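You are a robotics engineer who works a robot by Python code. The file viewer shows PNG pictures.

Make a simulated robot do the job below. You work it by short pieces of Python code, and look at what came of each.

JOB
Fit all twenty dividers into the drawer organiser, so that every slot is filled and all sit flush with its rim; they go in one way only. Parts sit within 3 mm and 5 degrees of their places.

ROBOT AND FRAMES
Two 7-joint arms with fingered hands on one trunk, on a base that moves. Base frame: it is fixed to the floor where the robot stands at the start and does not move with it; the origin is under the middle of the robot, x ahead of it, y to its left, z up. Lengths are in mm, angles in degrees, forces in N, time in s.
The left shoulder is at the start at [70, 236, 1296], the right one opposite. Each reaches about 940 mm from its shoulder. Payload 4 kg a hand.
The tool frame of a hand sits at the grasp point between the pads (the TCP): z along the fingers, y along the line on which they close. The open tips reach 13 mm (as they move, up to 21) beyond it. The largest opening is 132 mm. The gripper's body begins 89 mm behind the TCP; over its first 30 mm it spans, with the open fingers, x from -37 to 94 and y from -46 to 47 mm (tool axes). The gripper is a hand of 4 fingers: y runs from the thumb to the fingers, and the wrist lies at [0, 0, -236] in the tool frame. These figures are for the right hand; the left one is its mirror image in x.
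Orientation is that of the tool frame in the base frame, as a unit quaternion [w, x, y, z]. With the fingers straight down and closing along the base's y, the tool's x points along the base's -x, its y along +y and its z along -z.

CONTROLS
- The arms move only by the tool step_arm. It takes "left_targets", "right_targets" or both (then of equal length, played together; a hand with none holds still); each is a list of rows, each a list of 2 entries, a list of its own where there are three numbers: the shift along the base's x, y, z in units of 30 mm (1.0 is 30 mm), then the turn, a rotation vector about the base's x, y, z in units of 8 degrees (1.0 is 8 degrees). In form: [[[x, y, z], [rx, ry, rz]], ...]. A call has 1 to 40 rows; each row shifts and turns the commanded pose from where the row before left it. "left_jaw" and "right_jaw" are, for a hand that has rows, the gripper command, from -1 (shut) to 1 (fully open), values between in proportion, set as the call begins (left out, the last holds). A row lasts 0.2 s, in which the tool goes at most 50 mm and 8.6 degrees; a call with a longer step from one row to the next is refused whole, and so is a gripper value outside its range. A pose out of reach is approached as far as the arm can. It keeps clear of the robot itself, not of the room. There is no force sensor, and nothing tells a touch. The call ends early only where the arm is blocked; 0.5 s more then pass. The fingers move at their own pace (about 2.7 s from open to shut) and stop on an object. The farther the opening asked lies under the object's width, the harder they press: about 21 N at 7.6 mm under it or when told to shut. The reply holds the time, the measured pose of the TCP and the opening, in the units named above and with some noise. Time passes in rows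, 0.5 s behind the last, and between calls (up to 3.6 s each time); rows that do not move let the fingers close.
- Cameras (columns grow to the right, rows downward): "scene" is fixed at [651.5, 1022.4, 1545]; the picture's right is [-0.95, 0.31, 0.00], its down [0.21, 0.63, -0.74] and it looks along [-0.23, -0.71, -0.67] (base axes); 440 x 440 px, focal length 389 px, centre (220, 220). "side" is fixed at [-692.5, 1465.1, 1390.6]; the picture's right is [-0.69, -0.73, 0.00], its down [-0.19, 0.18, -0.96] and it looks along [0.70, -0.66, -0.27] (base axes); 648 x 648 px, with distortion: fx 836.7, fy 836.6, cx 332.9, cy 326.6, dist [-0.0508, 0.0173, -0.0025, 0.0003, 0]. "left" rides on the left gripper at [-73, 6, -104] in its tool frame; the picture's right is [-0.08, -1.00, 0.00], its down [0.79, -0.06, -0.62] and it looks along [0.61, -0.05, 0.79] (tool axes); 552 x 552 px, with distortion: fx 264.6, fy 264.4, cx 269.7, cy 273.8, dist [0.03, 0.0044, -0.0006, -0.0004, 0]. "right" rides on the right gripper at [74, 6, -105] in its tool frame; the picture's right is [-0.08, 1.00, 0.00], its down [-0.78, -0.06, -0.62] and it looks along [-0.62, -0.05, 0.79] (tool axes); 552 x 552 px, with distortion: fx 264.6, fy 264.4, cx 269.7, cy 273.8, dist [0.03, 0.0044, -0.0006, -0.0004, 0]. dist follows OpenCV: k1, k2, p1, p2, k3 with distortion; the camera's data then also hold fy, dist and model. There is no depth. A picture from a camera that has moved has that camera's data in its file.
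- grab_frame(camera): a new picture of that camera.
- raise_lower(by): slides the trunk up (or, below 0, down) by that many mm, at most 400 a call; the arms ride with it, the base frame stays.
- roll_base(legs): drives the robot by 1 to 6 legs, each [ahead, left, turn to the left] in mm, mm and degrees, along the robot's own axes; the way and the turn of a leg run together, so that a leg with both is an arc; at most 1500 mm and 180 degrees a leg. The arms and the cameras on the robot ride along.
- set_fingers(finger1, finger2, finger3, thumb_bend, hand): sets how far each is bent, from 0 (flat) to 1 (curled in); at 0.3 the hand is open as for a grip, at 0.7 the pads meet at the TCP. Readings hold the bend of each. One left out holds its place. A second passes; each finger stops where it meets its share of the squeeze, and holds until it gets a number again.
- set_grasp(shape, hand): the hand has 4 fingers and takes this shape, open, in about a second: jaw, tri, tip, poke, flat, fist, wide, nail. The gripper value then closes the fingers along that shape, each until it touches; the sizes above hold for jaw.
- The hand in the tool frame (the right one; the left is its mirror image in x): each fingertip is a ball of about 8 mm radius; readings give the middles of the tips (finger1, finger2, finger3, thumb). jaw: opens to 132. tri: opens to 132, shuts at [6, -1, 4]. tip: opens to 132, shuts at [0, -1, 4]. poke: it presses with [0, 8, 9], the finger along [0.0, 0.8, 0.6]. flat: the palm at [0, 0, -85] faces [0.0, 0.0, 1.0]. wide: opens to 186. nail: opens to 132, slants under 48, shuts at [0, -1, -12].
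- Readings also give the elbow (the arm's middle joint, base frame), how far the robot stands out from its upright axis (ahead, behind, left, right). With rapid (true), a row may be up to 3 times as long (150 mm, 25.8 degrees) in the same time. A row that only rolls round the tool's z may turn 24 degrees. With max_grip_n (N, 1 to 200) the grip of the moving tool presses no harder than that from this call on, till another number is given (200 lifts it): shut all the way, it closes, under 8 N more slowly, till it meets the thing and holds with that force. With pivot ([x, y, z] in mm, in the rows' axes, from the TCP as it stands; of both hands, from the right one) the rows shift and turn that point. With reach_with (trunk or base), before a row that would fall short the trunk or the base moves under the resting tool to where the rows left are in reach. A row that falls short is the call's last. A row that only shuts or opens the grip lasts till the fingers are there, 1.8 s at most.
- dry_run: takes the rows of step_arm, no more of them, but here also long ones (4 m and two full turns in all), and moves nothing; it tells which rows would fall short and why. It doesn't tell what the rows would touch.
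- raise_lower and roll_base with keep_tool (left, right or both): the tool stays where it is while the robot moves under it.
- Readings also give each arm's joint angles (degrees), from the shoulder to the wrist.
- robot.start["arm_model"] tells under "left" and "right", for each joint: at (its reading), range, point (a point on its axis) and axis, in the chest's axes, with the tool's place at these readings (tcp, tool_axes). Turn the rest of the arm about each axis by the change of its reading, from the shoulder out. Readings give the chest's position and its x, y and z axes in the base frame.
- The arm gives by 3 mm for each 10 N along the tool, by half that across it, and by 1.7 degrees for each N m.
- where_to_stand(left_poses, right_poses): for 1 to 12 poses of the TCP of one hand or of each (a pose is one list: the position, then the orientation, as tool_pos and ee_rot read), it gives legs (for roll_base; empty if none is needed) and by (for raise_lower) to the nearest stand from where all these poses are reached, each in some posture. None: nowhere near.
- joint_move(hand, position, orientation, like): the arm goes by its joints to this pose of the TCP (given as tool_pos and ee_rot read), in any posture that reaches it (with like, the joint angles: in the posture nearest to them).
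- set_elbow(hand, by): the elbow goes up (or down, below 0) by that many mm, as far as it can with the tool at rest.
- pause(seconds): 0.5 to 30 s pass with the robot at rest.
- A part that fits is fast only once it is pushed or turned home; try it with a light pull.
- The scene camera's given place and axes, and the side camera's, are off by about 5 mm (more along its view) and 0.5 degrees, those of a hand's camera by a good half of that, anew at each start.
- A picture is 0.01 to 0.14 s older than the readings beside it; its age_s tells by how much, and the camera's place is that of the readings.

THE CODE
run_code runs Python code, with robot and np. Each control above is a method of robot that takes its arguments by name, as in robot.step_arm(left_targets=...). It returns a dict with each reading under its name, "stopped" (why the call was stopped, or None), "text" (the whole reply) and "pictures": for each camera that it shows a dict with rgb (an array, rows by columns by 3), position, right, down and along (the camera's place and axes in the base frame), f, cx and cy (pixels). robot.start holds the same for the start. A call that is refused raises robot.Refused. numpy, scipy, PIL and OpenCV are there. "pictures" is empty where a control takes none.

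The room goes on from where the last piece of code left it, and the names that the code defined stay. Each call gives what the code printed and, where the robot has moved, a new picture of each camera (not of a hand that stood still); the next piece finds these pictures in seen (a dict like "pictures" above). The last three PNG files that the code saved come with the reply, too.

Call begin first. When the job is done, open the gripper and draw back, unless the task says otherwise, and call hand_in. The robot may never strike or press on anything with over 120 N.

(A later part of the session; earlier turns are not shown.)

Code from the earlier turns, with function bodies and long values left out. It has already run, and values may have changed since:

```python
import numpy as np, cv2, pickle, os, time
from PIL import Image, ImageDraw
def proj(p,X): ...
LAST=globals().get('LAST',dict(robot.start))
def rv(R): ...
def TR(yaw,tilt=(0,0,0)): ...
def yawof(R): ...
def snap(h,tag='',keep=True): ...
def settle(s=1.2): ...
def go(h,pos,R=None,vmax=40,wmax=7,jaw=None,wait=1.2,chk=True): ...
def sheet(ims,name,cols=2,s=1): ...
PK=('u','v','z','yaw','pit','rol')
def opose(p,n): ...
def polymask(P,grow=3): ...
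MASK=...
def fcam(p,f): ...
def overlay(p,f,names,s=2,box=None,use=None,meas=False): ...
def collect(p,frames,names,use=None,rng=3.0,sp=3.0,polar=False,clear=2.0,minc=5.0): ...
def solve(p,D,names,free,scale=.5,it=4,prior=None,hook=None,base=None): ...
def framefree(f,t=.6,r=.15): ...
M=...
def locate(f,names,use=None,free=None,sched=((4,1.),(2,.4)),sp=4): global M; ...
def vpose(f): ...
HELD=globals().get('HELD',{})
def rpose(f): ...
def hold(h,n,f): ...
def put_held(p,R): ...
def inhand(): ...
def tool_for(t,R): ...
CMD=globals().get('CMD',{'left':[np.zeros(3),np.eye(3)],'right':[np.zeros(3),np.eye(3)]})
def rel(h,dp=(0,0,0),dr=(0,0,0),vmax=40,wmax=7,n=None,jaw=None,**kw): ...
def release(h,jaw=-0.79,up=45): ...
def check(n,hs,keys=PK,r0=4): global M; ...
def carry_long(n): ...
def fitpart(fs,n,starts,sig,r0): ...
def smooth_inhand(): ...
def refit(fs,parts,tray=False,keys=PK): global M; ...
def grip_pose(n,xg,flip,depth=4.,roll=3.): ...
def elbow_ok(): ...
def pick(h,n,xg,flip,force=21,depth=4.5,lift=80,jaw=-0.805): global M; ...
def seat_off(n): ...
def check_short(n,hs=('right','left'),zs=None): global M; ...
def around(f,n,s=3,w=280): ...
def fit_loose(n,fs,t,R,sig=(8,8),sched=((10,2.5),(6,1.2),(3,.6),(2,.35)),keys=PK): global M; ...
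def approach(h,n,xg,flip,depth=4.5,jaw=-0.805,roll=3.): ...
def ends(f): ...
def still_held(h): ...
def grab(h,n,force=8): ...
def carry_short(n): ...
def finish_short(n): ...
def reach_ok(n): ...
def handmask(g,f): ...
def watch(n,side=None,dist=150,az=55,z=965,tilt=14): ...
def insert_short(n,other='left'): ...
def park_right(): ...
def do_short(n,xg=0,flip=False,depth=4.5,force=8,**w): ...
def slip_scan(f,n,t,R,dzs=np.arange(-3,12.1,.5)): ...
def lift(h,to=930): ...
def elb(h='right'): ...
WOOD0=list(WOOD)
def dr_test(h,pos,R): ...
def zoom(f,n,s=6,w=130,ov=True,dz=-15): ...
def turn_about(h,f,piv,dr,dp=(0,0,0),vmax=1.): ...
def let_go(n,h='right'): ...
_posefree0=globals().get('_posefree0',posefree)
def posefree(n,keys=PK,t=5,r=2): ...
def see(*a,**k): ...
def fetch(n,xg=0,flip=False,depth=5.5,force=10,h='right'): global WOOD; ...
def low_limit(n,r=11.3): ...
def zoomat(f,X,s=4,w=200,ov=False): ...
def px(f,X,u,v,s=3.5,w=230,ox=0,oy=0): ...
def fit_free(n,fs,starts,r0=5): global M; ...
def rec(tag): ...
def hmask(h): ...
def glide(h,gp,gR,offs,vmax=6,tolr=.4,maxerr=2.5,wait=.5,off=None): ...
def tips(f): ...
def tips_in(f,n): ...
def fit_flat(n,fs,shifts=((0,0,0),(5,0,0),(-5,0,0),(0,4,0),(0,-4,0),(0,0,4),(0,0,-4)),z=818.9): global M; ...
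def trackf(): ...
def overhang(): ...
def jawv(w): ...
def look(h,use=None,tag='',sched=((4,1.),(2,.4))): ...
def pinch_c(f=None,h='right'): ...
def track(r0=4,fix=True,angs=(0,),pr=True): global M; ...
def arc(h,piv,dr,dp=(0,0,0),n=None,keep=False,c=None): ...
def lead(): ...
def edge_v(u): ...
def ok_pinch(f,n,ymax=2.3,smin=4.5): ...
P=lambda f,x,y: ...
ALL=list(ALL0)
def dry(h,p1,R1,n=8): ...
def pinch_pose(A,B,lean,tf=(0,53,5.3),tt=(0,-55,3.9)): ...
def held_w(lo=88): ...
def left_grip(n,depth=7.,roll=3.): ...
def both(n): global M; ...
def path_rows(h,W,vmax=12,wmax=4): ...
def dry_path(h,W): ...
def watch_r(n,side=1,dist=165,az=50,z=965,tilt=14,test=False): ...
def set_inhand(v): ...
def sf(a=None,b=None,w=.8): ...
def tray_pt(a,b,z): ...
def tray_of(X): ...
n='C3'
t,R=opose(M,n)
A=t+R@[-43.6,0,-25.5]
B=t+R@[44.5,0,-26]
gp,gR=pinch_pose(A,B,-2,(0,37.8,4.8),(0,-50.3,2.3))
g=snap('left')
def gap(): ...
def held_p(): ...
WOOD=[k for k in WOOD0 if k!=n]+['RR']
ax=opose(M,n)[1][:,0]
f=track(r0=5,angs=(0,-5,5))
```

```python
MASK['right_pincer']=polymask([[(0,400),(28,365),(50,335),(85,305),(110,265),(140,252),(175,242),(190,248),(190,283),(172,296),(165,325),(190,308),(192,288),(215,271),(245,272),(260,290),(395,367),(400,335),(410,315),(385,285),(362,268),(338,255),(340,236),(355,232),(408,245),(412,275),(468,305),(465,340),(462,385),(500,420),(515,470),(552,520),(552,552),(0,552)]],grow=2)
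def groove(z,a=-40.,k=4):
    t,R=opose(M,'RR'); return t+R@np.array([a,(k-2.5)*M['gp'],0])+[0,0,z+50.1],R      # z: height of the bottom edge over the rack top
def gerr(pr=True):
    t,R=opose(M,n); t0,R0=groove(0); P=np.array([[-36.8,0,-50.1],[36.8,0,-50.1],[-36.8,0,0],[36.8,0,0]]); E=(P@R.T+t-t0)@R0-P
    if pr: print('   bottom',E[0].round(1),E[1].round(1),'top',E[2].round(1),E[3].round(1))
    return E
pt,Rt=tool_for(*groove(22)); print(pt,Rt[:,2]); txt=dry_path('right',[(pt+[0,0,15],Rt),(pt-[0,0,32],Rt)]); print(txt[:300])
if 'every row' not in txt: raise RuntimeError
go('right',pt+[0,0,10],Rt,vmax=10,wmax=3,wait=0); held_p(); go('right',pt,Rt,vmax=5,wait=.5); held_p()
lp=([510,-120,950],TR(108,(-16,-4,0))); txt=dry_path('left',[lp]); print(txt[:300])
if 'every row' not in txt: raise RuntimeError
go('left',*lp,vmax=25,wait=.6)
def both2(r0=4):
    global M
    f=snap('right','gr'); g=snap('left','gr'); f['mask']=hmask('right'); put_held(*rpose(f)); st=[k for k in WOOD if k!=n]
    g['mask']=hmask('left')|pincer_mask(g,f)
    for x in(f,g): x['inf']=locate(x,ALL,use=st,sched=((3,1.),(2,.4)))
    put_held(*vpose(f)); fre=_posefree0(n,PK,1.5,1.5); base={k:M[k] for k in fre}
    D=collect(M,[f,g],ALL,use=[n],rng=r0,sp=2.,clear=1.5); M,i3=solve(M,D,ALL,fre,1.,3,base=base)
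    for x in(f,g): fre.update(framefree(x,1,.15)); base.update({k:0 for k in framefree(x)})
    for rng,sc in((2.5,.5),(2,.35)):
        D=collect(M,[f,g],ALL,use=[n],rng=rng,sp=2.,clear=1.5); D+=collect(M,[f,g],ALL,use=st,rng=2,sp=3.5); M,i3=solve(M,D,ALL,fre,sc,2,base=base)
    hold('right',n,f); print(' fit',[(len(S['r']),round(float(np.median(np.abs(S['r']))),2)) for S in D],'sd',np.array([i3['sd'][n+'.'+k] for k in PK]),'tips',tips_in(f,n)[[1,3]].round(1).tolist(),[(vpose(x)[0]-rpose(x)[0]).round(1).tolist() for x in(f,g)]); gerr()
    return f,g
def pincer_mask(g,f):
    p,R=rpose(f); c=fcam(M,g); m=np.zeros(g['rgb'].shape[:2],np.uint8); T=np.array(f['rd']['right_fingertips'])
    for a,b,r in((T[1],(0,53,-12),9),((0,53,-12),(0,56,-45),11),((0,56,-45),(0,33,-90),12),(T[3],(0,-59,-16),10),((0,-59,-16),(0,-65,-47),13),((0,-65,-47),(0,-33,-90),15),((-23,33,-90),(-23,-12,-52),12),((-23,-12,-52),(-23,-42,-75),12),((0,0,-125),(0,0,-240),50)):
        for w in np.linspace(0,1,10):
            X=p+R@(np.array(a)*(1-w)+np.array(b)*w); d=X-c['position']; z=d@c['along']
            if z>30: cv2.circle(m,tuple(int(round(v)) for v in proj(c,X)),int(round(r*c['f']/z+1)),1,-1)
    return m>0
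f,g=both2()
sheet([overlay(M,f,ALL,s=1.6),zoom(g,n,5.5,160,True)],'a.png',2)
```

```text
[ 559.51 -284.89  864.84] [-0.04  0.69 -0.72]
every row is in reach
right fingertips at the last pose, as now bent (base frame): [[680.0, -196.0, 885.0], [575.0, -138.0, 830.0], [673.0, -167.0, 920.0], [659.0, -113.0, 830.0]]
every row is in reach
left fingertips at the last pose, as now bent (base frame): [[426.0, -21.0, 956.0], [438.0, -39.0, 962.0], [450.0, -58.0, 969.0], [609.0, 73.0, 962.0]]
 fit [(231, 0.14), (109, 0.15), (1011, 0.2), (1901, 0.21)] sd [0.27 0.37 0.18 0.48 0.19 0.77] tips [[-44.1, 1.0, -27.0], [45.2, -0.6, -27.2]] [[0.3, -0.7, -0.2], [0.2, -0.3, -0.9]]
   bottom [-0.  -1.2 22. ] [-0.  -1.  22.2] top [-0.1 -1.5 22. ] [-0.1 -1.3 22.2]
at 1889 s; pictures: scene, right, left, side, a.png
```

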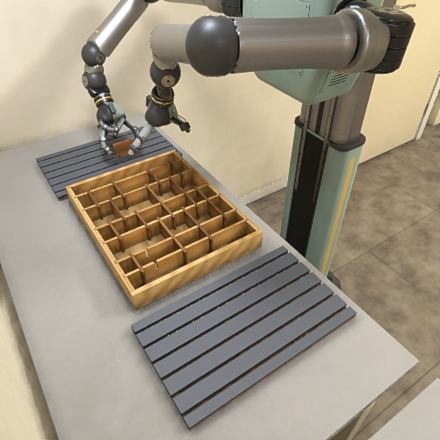

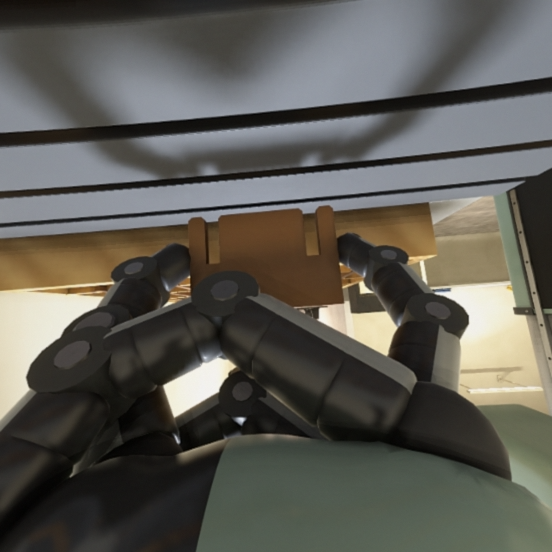

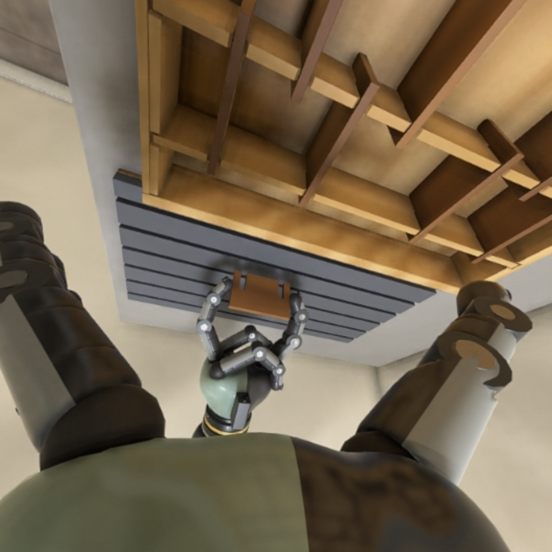

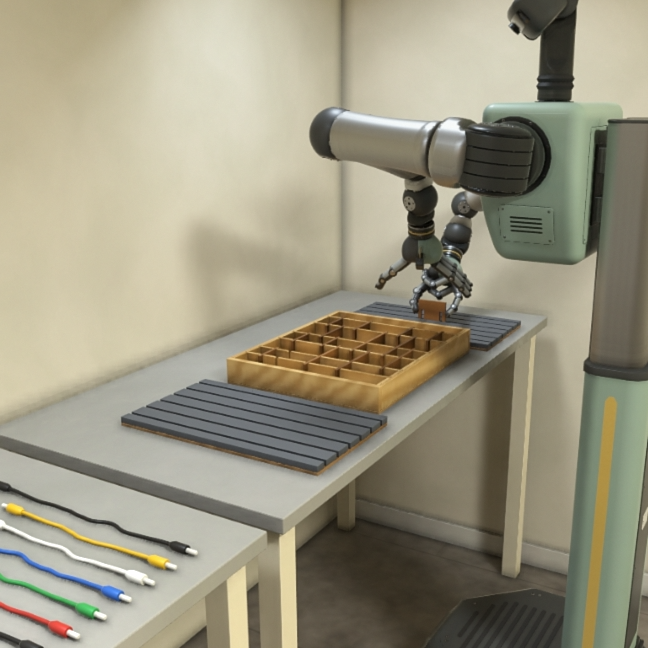

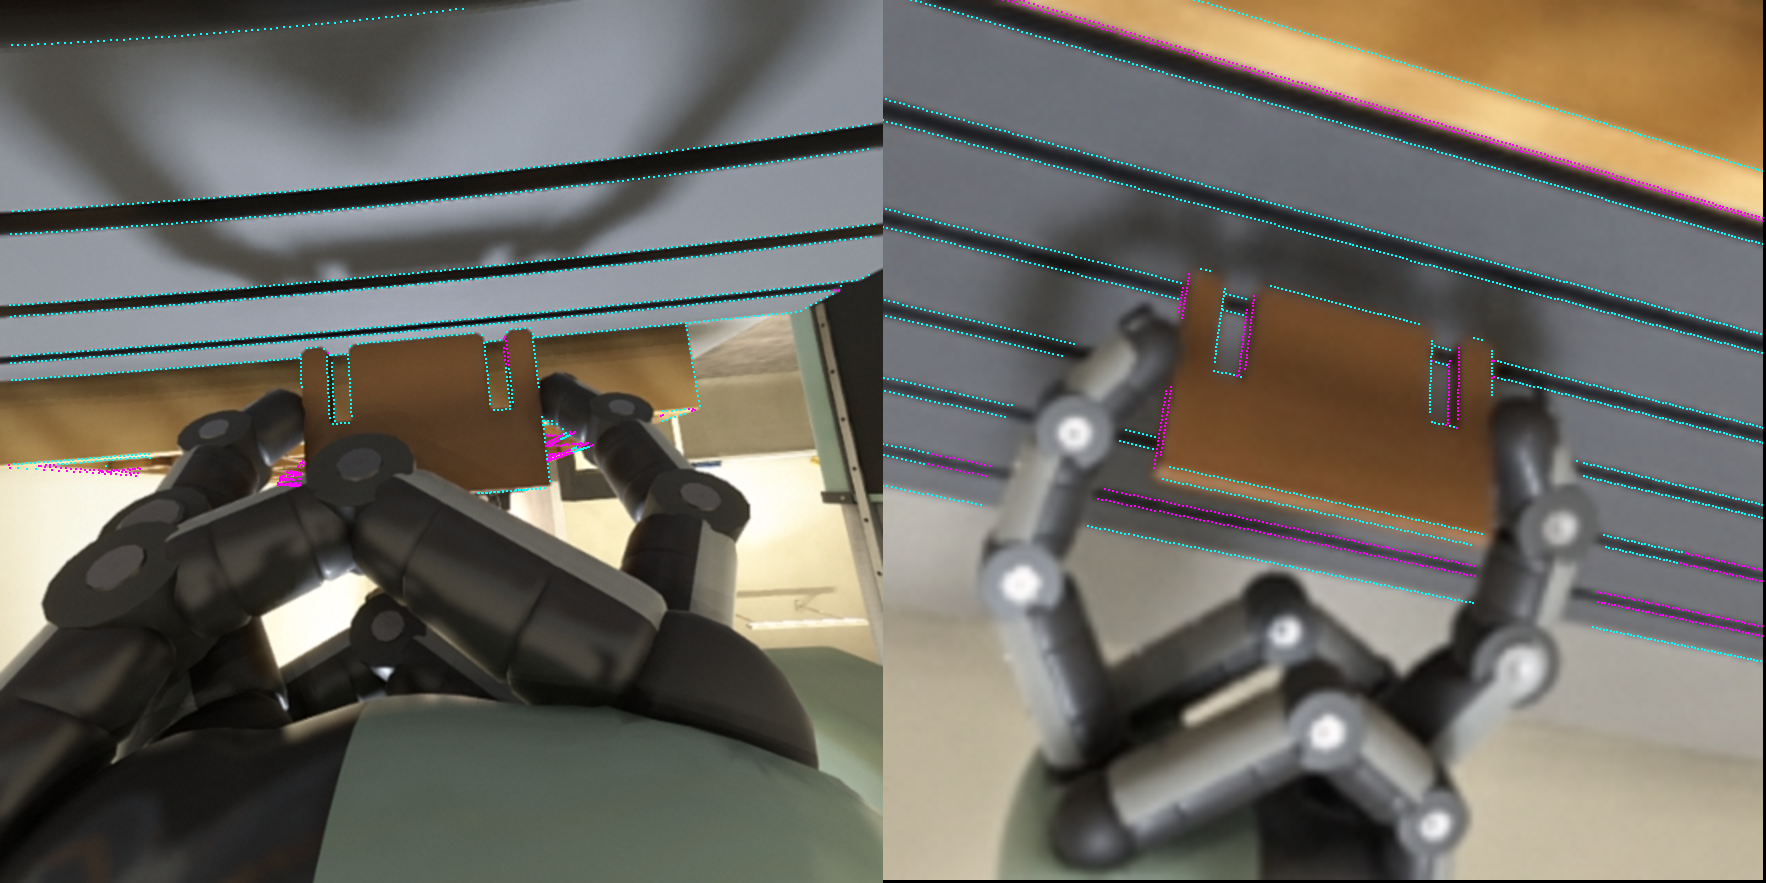

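```python
offs=[]
def gstep(z,vmax=3):
    global f,g
    E=gerr(False); R0=groove(0)[1]; offs.append(R0@[0,E[:2,1].mean(),E[:2,2].mean()]-CMD['right'][0])
    d=R0@[0,0,z]-np.mean(offs[-3:],0)-CMD['right'][0]; d[0]=0
    rel('right',d,vmax=vmax); settle(.6); held_p(); f,g=both2(r0=3); return d
for z in(9,4,2.5): print(gstep(z))
sheet([overlay(M,f,ALL,s=3,box=(130,130,420,330)),zoom(g,n,7,120,True)],'a.png',2)
```

```text
fit [(231, 0.13), (106, 0.31), (989, 0.25), (1908, 0.21)] sd [0.28 0.37 0.16 0.5  0.19 0.72] tips [[-44.2, 1.4, -27.1], [45.2, -0.5, -27.2]] [[0.1, 0.4, -1.2], [0.2, -0.2, -0.9]]
   bottom [-1.2  0.6  9.9] [-1.2  1.1  9.8] top [-1.1 -0.6  9.9] [-1.1 -0.1  9.8]
[  0.     1.12 -13.09]
 fit [(234, 0.15), (103, 0.33), (964, 0.28), (1880, 0.21)] sd [0.29 0.37 0.17 0.5  0.2  0.74] tips [[-44.2, 1.4, -27.1], [45.2, -0.6, -27.1]] [[-0.1, 1.1, -1.3], [0.2, -0.2, -0.9]]
   bottom [-1.3  0.4  3.5] [-1.3  0.9  3.4] top [-1.2 -1.4  3.5] [-1.2 -0.9  3.4]
[ 0.   -0.42 -5.43]
 fit [(230, 0.17), (93, 0.12), (971, 0.37), (1873, 0.21)] sd [0.28 0.34 0.15 0.51 0.2  0.67] tips [[-44.2, 1.3, -26.9], [45.2, -0.4, -26.8]] [[-0.8, 0.8, -1.0], [0.2, -0.1, -0.9]]
   bottom [0.  0.3 2. ] [0.  0.6 1.9] top [ 0.1 -1.7  2. ] [ 0.1 -1.4  1.8]
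[ 0.   -0.22 -1.33]
at 1893 s; pictures: scene, right, side, a.png
```

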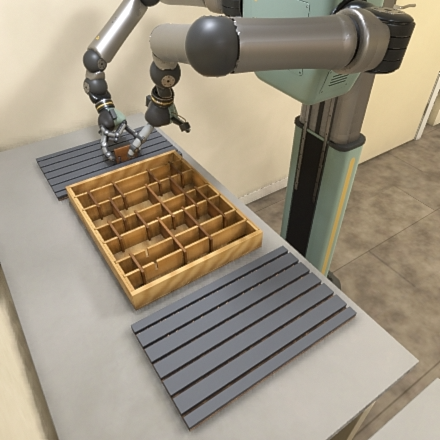

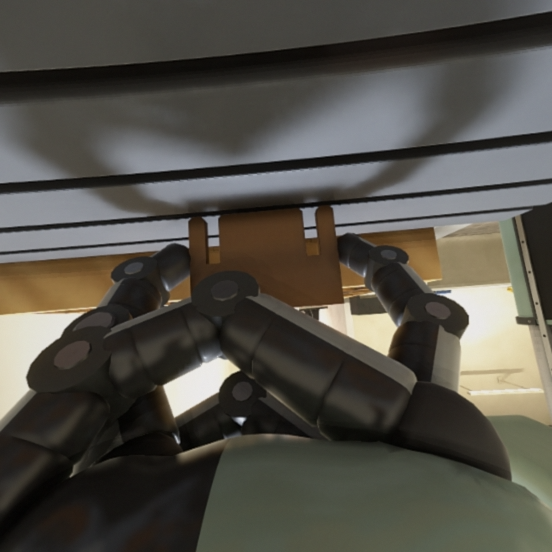

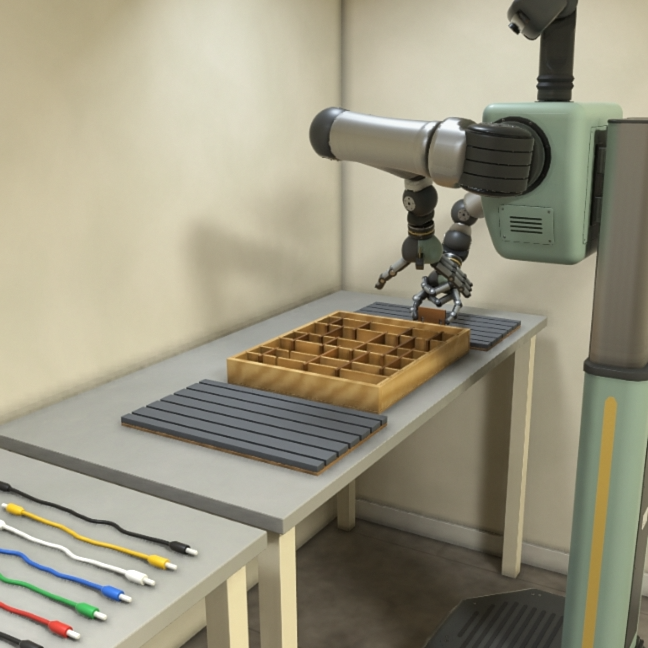

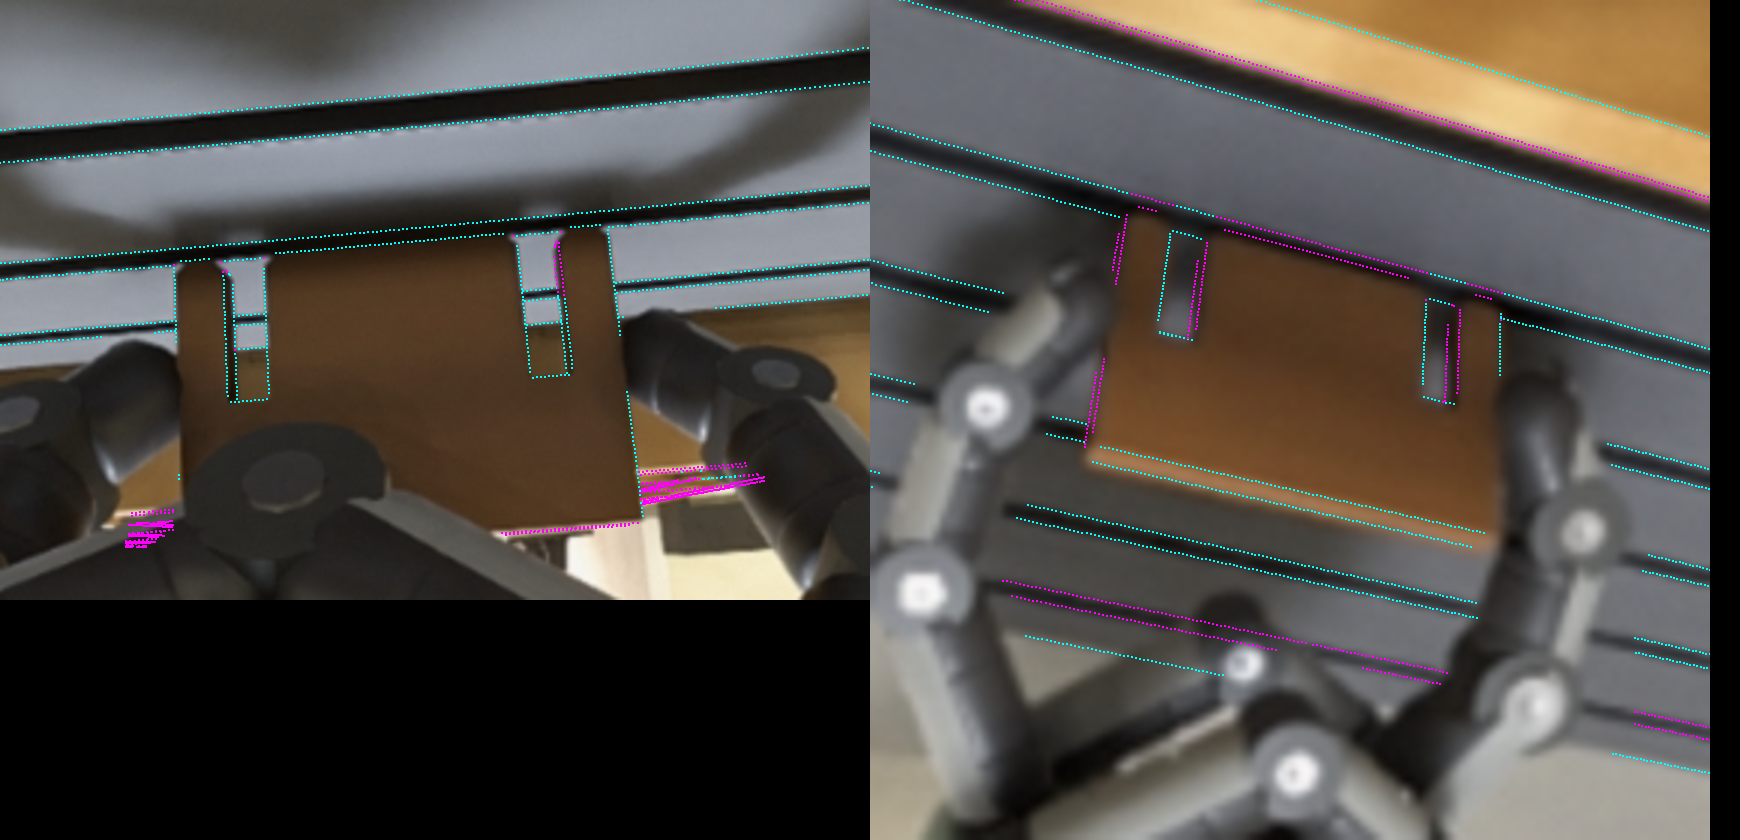

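```python
f0=f; z0=vpose(f)[0][2]; t0=HELD['t'].copy()
rel('right',(0,0,-4.2),vmax=.8); settle(.6); held_p(); f,g=both2(r0=3); print('tool dz',vpose(f)[0][2]-z0,'in-hand shift',HELD['t']-t0,LAST['right_fingertips'])
d=np.abs(f['rgb'].astype(int)-f0['rgb'].astype(int)).clip(0,80)*3
sheet([overlay(M,f,ALL,s=3,box=(130,130,420,330)),Image.fromarray(d.astype(np.uint8)).crop((130,130,420,330)).resize((870,600))],'a.png',2)
```

```text
fit [(194, 0.23), (88, 0.18), (928, 0.29), (1878, 0.21)] sd [0.3  0.36 0.19 0.6  0.26 0.69] tips [[-44.3, 1.2, -27.9], [45.1, -0.4, -27.5]] [[-1.9, 0.7, -0.8], [0.2, -0.1, -0.9]]
   bottom [-1.3  0.8 -0.3] [-1.3  1.1 -0.7] top [-1.1 -0.2 -0.3] [-1.1  0.1 -0.7]
tool dz -3.3340508891498075 in-hand shift [-1.06 -0.21 -0.25] [[23.1, -42.4, -95.4], [-0.2, 41.9, 6.7], [-23.1, -42.9, -99.5], [0.5, -47.4, 3.2]]
at 1895 s; pictures: scene, right, side, a.png
```

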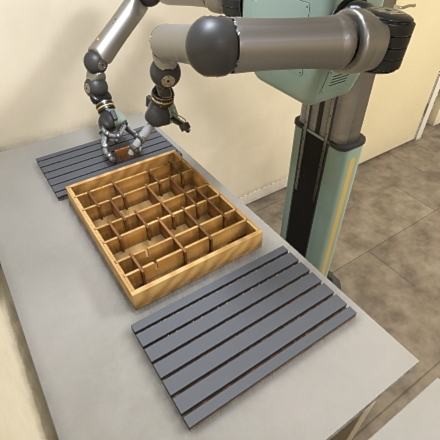

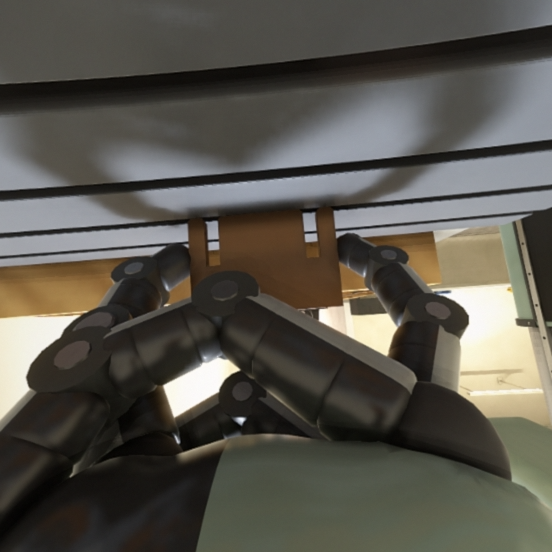

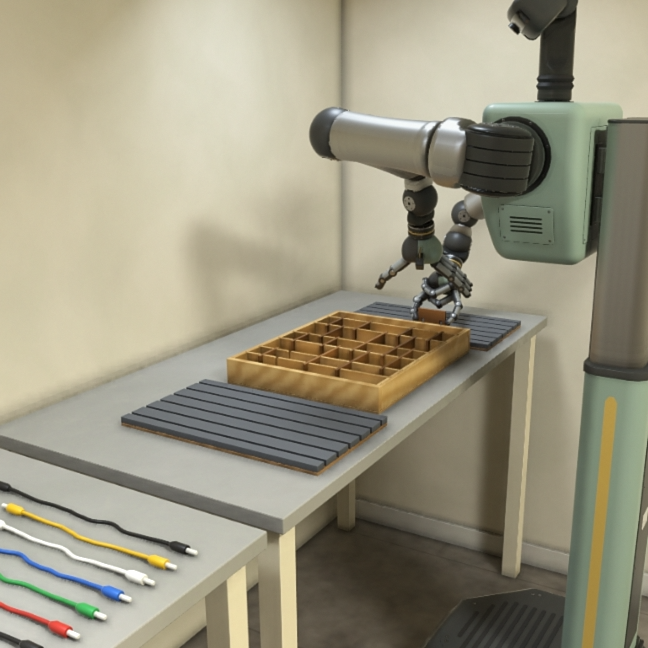

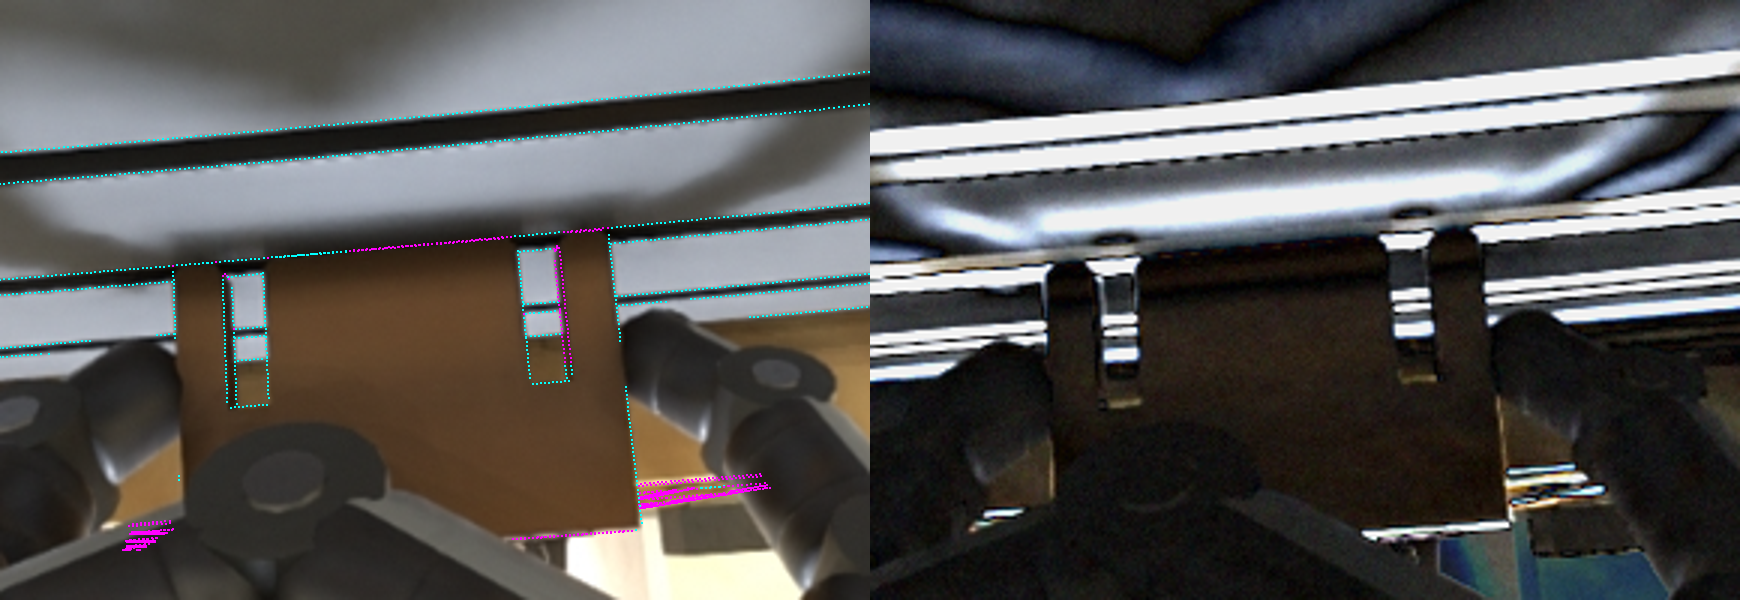

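```python
rel('right',(0,0,2.2),vmax=1.1); rel('right',(0,-1.0,0),n=1); settle(.6); held_p(); f,g=both2(r0=3)
f0=f; z0=vpose(f)[0][2]; t0=HELD['t'].copy(); E=gerr(False); y=E[:2,1].mean()
rel('right',(0,-y*.6,0),n=1); rel('right',(0,0,-E[:2,2].mean()-2.2),vmax=.8); settle(.6); held_p(); f,g=both2(r0=3); print('tool dz',vpose(f)[0][2]-z0,'in-hand shift',HELD['t']-t0,LAST['right_fingertips'])
d=np.abs(f['rgb'].astype(int)-f0['rgb'].astype(int)).clip(0,80)*3
sheet([overlay(M,f,ALL,s=3,box=(130,130,420,330)),Image.fromarray(d.astype(np.uint8)).crop((130,130,420,330)).resize((870,600))],'a.png',2)
```

```text
fit [(183, 0.17), (92, 0.18), (954, 0.33), (1868, 0.21)] sd [0.3  0.48 0.31 0.6  0.25 0.8 ] tips [[-44.1, 1.0, -27.2], [45.2, -0.7, -27.2]] [[-0.1, 1.3, -1.7], [0.2, -0.2, -0.8]]
   bottom [-0.4 -0.6  0.5] [-0.4 -0.5  0.4] top [-0.3 -1.4  0.5] [-0.3 -1.2  0.4]
 fit [(224, 0.2), (91, 0.19), (971, 0.15), (1877, 0.21)] sd [0.28 0.39 0.18 0.6  0.26 0.69] tips [[-44.2, 0.9, -28.6], [45.2, -0.9, -28.2]] [[0.6, 0.8, -0.3], [0.2, -0.1, -0.9]]
   bottom [-0.5 -1.1 -0.5] [-0.5 -0.8 -0.9] top [-0.3 -1.6 -0.6] [-0.3 -1.4 -0.9]
tool dz -2.3814085741685176 in-hand shift [-1.03 -0.14 -0.65] [[23.1, -42.4, -95.4], [-0.2, 41.9, 6.7], [-23.1, -42.9, -99.5], [0.5, -47.4, 3.2]]
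at 1899 s; pictures: scene, side, a.png
```

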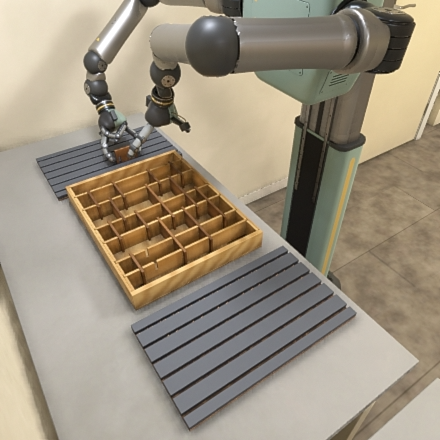

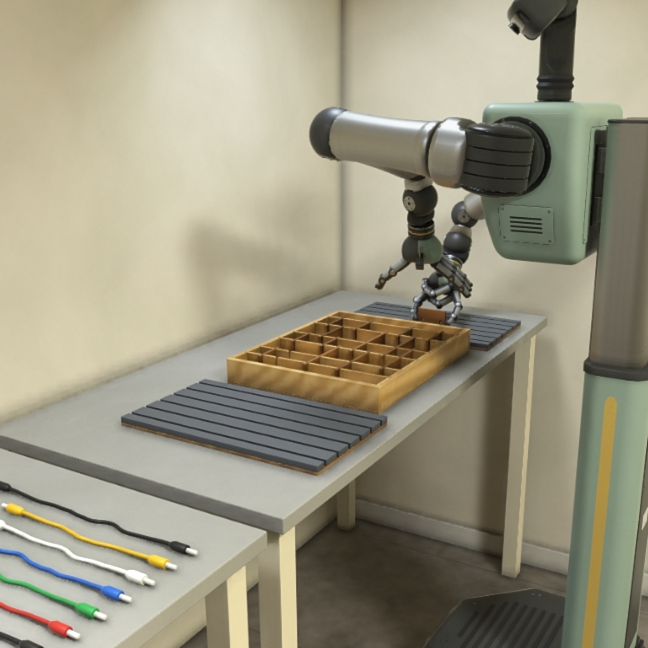

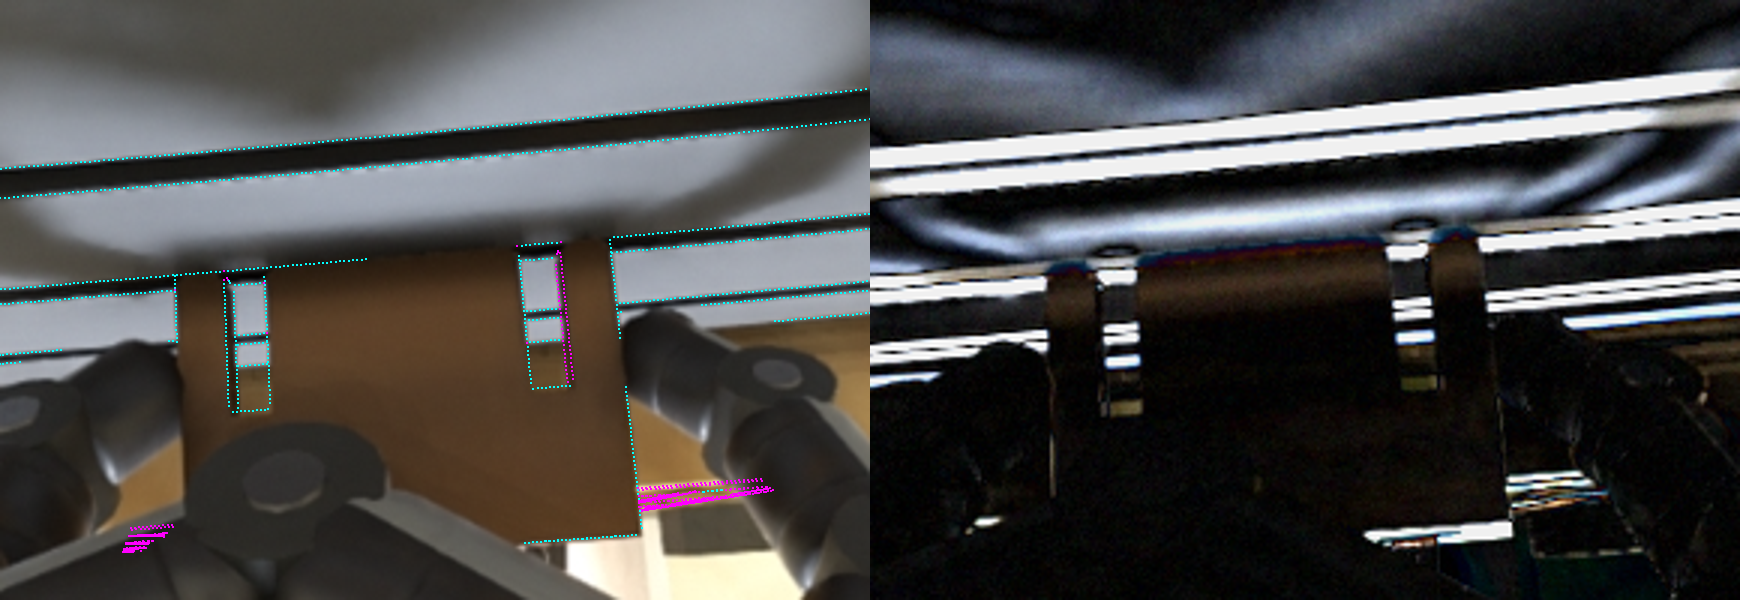

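```python
f0=f; z0=vpose(f)[0][2]
rel('right',(0,.4,.5),n=2); rel('right',(0,.6,0),n=4); settle(.6); held_p(); f,g=both2(r0=3); print('tool dz',vpose(f)[0][2]-z0,'in-hand shift',HELD['t']-t0,LAST['right_fingertips'])
d=np.abs(f['rgb'].astype(int)-f0['rgb'].astype(int)).clip(0,80)*3
sheet([overlay(M,f,ALL,s=3,box=(130,130,420,330)),Image.fromarray(d.astype(np.uint8)).crop((130,130,420,330)).resize((870,600))],'a.png',2)
```

```text
fit [(202, 0.19), (91, 0.17), (964, 0.15), (1871, 0.21)] sd [0.28 0.37 0.15 0.59 0.24 0.67] tips [[-44.1, 0.8, -28.4], [45.3, -0.9, -28.3]] [[0.2, -0.1, 0.0], [0.2, -0.2, -0.8]]
   bottom [-0.5 -1.  -0.3] [-0.5 -0.8 -0.5] top [-0.3 -0.2 -0.3] [-0.3 -0.  -0.5]
tool dz 0.3215278584889347 in-hand shift [-1.59  0.02 -0.09] [[23.1, -42.4, -95.4], [-0.2, 41.9, 6.7], [-23.1, -42.9, -99.5], [0.5, -47.4, 3.2]]
at 1901 s; pictures: scene, side, a.png
```

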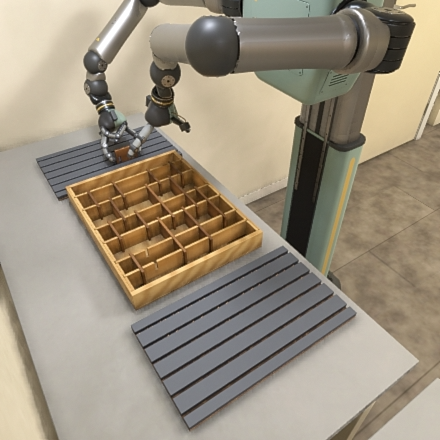

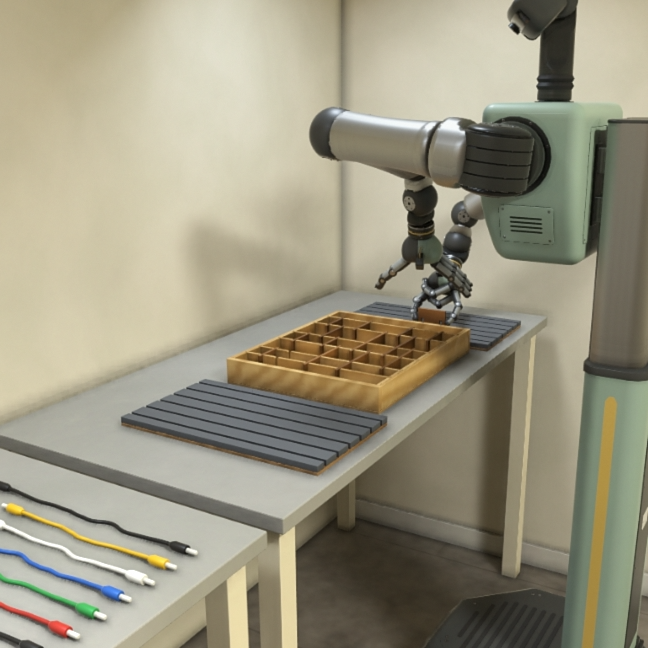

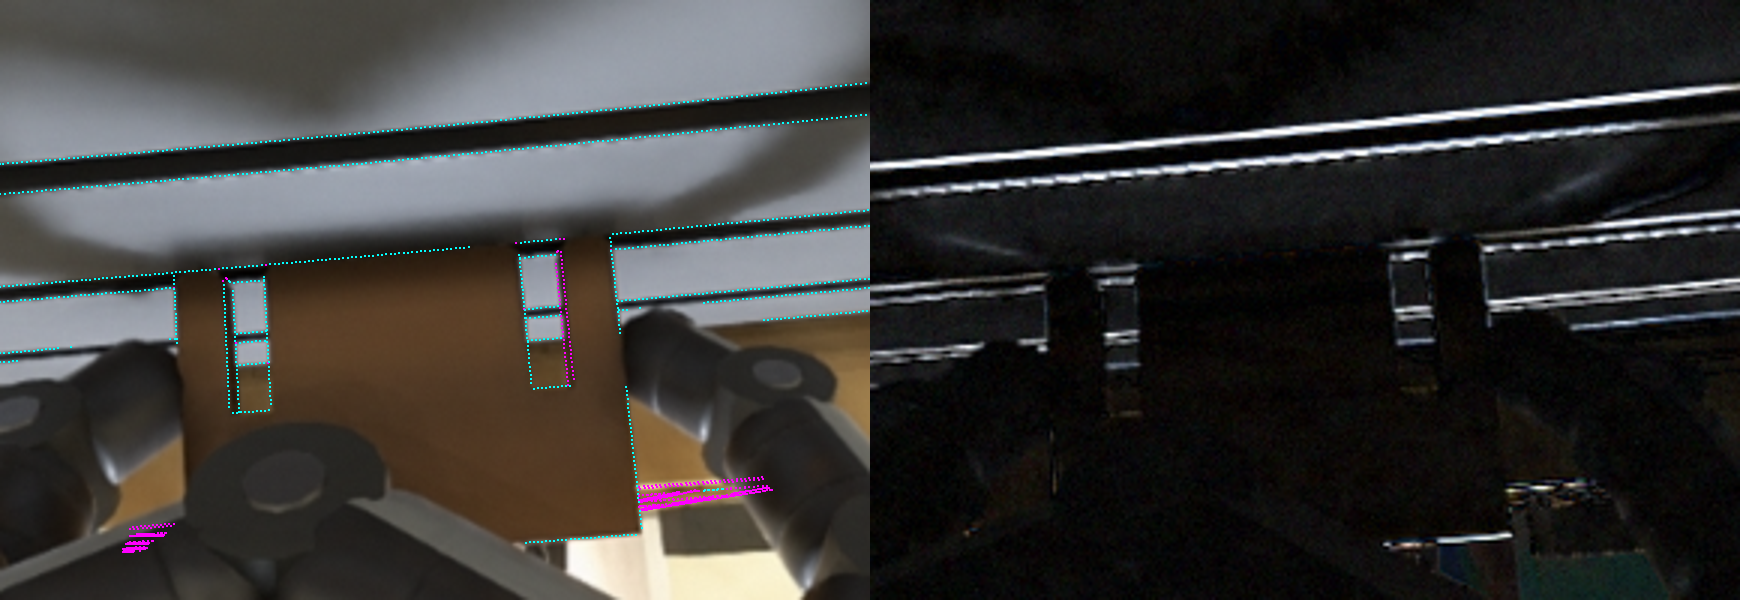

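```python
entered=False
for trial in range(4):
    rel('right',(0,0,3.0),vmax=1.5); settle(.6); held_p(); f,g=both2(r0=3)
    for k in range(3):
        E=gerr(False); y=E[:2,1].mean()
        if abs(y)<.35 and E[:2,2].mean()>.3: break
        rel('right',(0,-y*.6,1.2-E[:2,2].mean()),n=2); settle(.6); f,g=both2(r0=3)
    E=gerr(False); y=E[:2,1].mean(); t0=HELD['t'].copy()
    if np.abs(tips_in(f,n)[[1,3],1]).max()>2: raise RuntimeError('pinch drifting')
    rel('right',(0,-y*.5,-E[:2,2].mean()-2.0),vmax=1.); settle(.6); held_p(); f,g=both2(r0=3); E=gerr(False)
    print('TRIAL',trial,'shift',HELD['t']-t0)
    if E[:2,2].mean()<-1.3 and np.linalg.norm(HELD['t']-t0)<.8: entered=True; break
print(entered)
sheet([overlay(M,f,ALL,s=3,box=(130,130,420,330)),zoom(g,n,5,120,True)],'a.png',2)
```

```text
fit [(268, 0.17), (93, 0.39), (968, 0.3), (1879, 0.21)] sd [0.29 0.45 0.14 0.56 0.2  0.73] tips [[-44.0, 1.0, -28.5], [45.3, -0.8, -28.4]] [[-0.2, 0.7, -0.9], [0.2, -0.2, -0.9]]
   bottom [-0.1  0.2  1.6] [-0.1  0.7  1.4] top [0.1 0.  1.6] [0.1 0.5 1.4]
 fit [(231, 0.17), (91, 0.24), (967, 0.27), (1875, 0.21)] sd [0.29 0.37 0.14 0.54 0.21 0.68] tips [[-44.1, 1.2, -28.5], [45.3, -0.7, -28.3]] [[-0.2, 0.7, -0.9], [0.2, -0.2, -0.9]]
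   bottom [-0.1  0.5  1.6] [-0.1  1.   1.3] top [ 0.  -0.4  1.6] [0.  0.1 1.3]
 fit [(246, 0.19), (102, 0.31), (525, 0.73), (1898, 0.21)] sd [0.3  0.47 0.16 0.55 0.19 0.72] tips [[-44.0, 0.3, -28.1], [45.4, -0.9, -28.4]] [[-0.3, 0.1, -0.5], [0.2, -0.2, -0.8]]
   bottom [-0.2 -0.9  2.6] [-0.2 -1.2  2.3] top [-0.  -1.   2.6] [-0.  -1.3  2.3]
 fit [(269, 0.19), (91, 0.72), (960, 0.26), (1876, 0.21)] sd [0.3  0.52 0.14 0.59 0.21 0.78] tips [[-44.0, 0.3, -28.1], [45.4, -0.7, -28.5]] [[-0.7, 0.2, -1.3], [0.2, -0.2, -0.8]]
   bottom [-0.6  0.9  0.7] [-0.6  0.7  0.9] top [-0.7  0.7  0.7] [-0.7  0.4  0.9]
 fit [(169, 0.22), (69, 0.08), (929, 0.24), (1885, 0.21)] sd [0.34 0.57 0.42 0.66 0.3  0.78] tips [[-44.0, 0.6, -28.3], [45.4, -0.8, -27.6]] [[-0.2, -0.0, 0.6], [0.2, -0.2, -0.9]]
   bottom [ 0.3 -2.1 -2. ] [ 0.3 -2.2 -2.6] top [ 0.7 -1.3 -2. ] [ 0.7 -1.4 -2.6]
TRIAL 0 shift [-0.04 -0.32  0.54]
True
at 1907 s; pictures: scene, side, a.png
```

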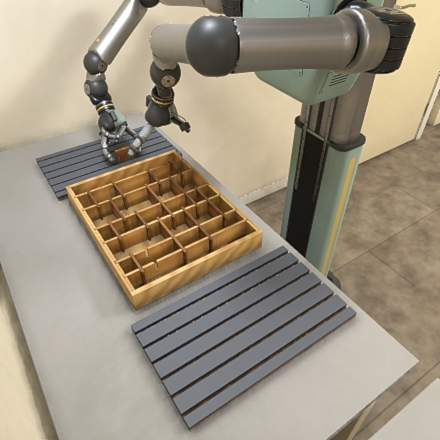

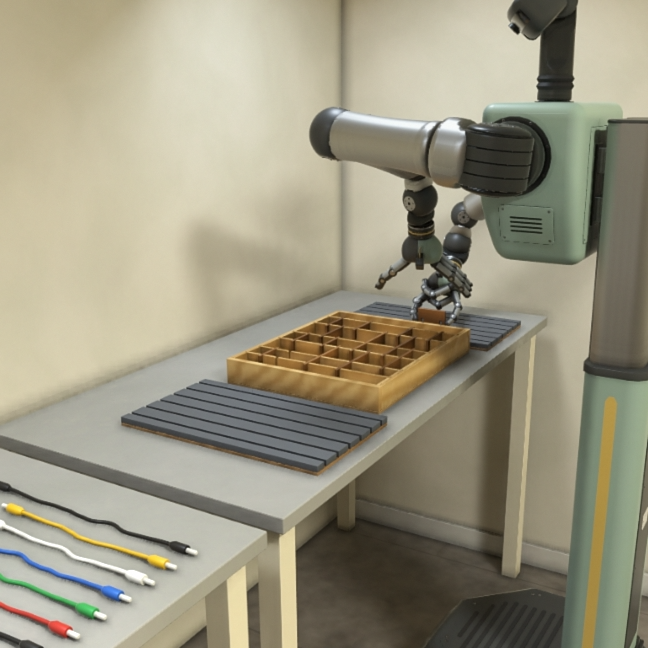

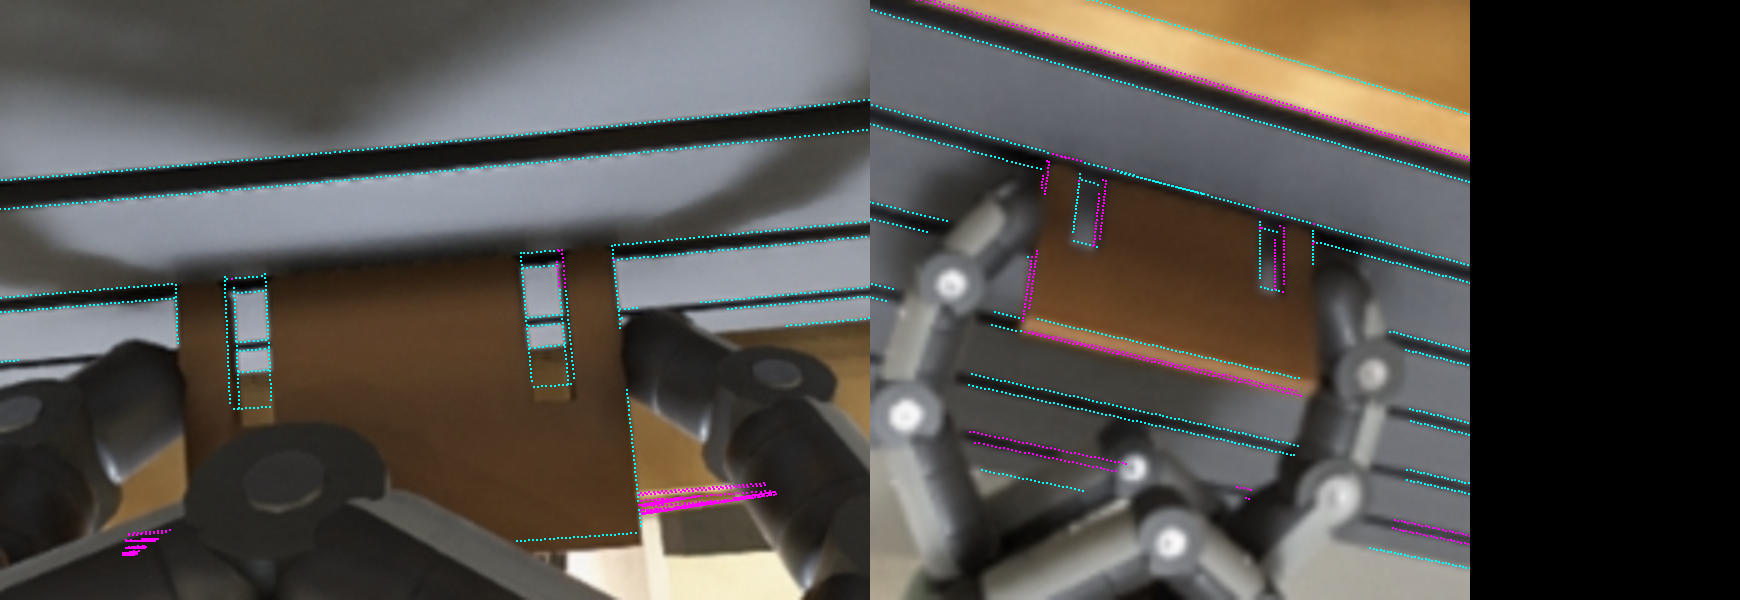

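```python
rel('right',(0,0,8),vmax=2); settle(.6); held_p()
def rescan(ds=(0,1,2,3,4,-1)):
    f=snap('right','scan'); f['mask']=hmask('right'); put_held(*rpose(f)); f['inf']=locate(f,ALL,use=[k for k in WOOD if k!=n],sched=((3,1.),(2,.4))); put_held(*vpose(f))
    t,R=opose(M,n); fit_free(n,[f],[(t+R@[0,0,d],R) for d in ds],r0=3); hold('right',n,f); return f
f=rescan(); f,g=both2(r0=3)
t,R=opose(M,n); e=rv(groove(0)[1]@R.T); print('rot err',e)
piv=t+R@[0,3,-50.1]
arc('right',piv,groove(0)[1][:,0]*(-15+e[0]),n=8); settle(.7); held_p(); f,g=both2(r0=4)
def corner(pr=True):
    t,R=opose(M,n); t0,R0=groove(0); P=np.array([[-36.8,3,-50.1],[36.8,3,-50.1]]); E=(P@R.T+t-t0)@R0+[0,0,50.1]
    if pr: print('   low corner line: y',E[:,1].round(1),'z',E[:,2].round(1),'roll %.1f'%M[n+'.rol'],'s',tips_in(f,n)[[1,3],1:].round(1).tolist())
    return E
corner()
sheet([overlay(M,f,ALL,s=3,box=(130,130,420,330)),zoom(g,n,5,120,True)],'a.png',2)
```

```text
[ 560.8 -280.8  873.9    0.3   -0.3   -2.3] 116 [(196, 0.25)]
   [ 560.7 -281.1  874.     0.3   -0.5   -1.8] 123 [(193, 0.17)]
   [ 560.8 -280.9  874.1    0.8   -0.2   -2.5] 132 [(195, 0.14)]
   [ 560.9 -280.7  874.2    1.    -0.1   -3. ] 137 [(194, 0.13)]
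   [ 560.9 -280.6  874.2    1.1   -0.1   -3.2] 136 [(193, 0.14)]
   [ 561.1 -281.3  869.7    0.7    0.1   -2.4] 79 [(127, 0.19)]
 fit [(234, 0.13), (104, 0.13), (1042, 0.17), (1910, 0.21)] sd [0.25 0.3  0.1  0.48 0.18 0.57] tips [[-43.9, 0.4, -30.0], [45.5, -1.3, -30.4]] [[-0.1, -0.2, -0.4], [0.2, -0.2, -0.8]]
   bottom [-0.4 -2.1  8.1] [-0.4 -1.8  8.2] top [-0.4  1.3  8. ] [-0.4  1.6  8.1]
rot err [ 3.88  0.15 -0.22]
 fit [(237, 0.13), (102, 0.12), (1019, 0.18), (1893, 0.2)] sd [0.24 0.23 0.1  0.42 0.22 0.5 ] tips [[-43.9, 0.5, -29.9], [45.5, -1.5, -30.4]] [[0.1, -0.0, -0.3], [0.2, -0.2, -0.9]]
   bottom [-0.5 -1.9  8.4] [-0.5 -1.   8.4] top [-0.7 11.8  6.5] [-0.7 12.6  6.5]
   low corner line: y [1.  1.9] z [7.6 7.6] roll -15.8 s [[0.5, -29.9], [-1.5, -30.4]]
at 1912 s; pictures: scene, right, side, a.png
```

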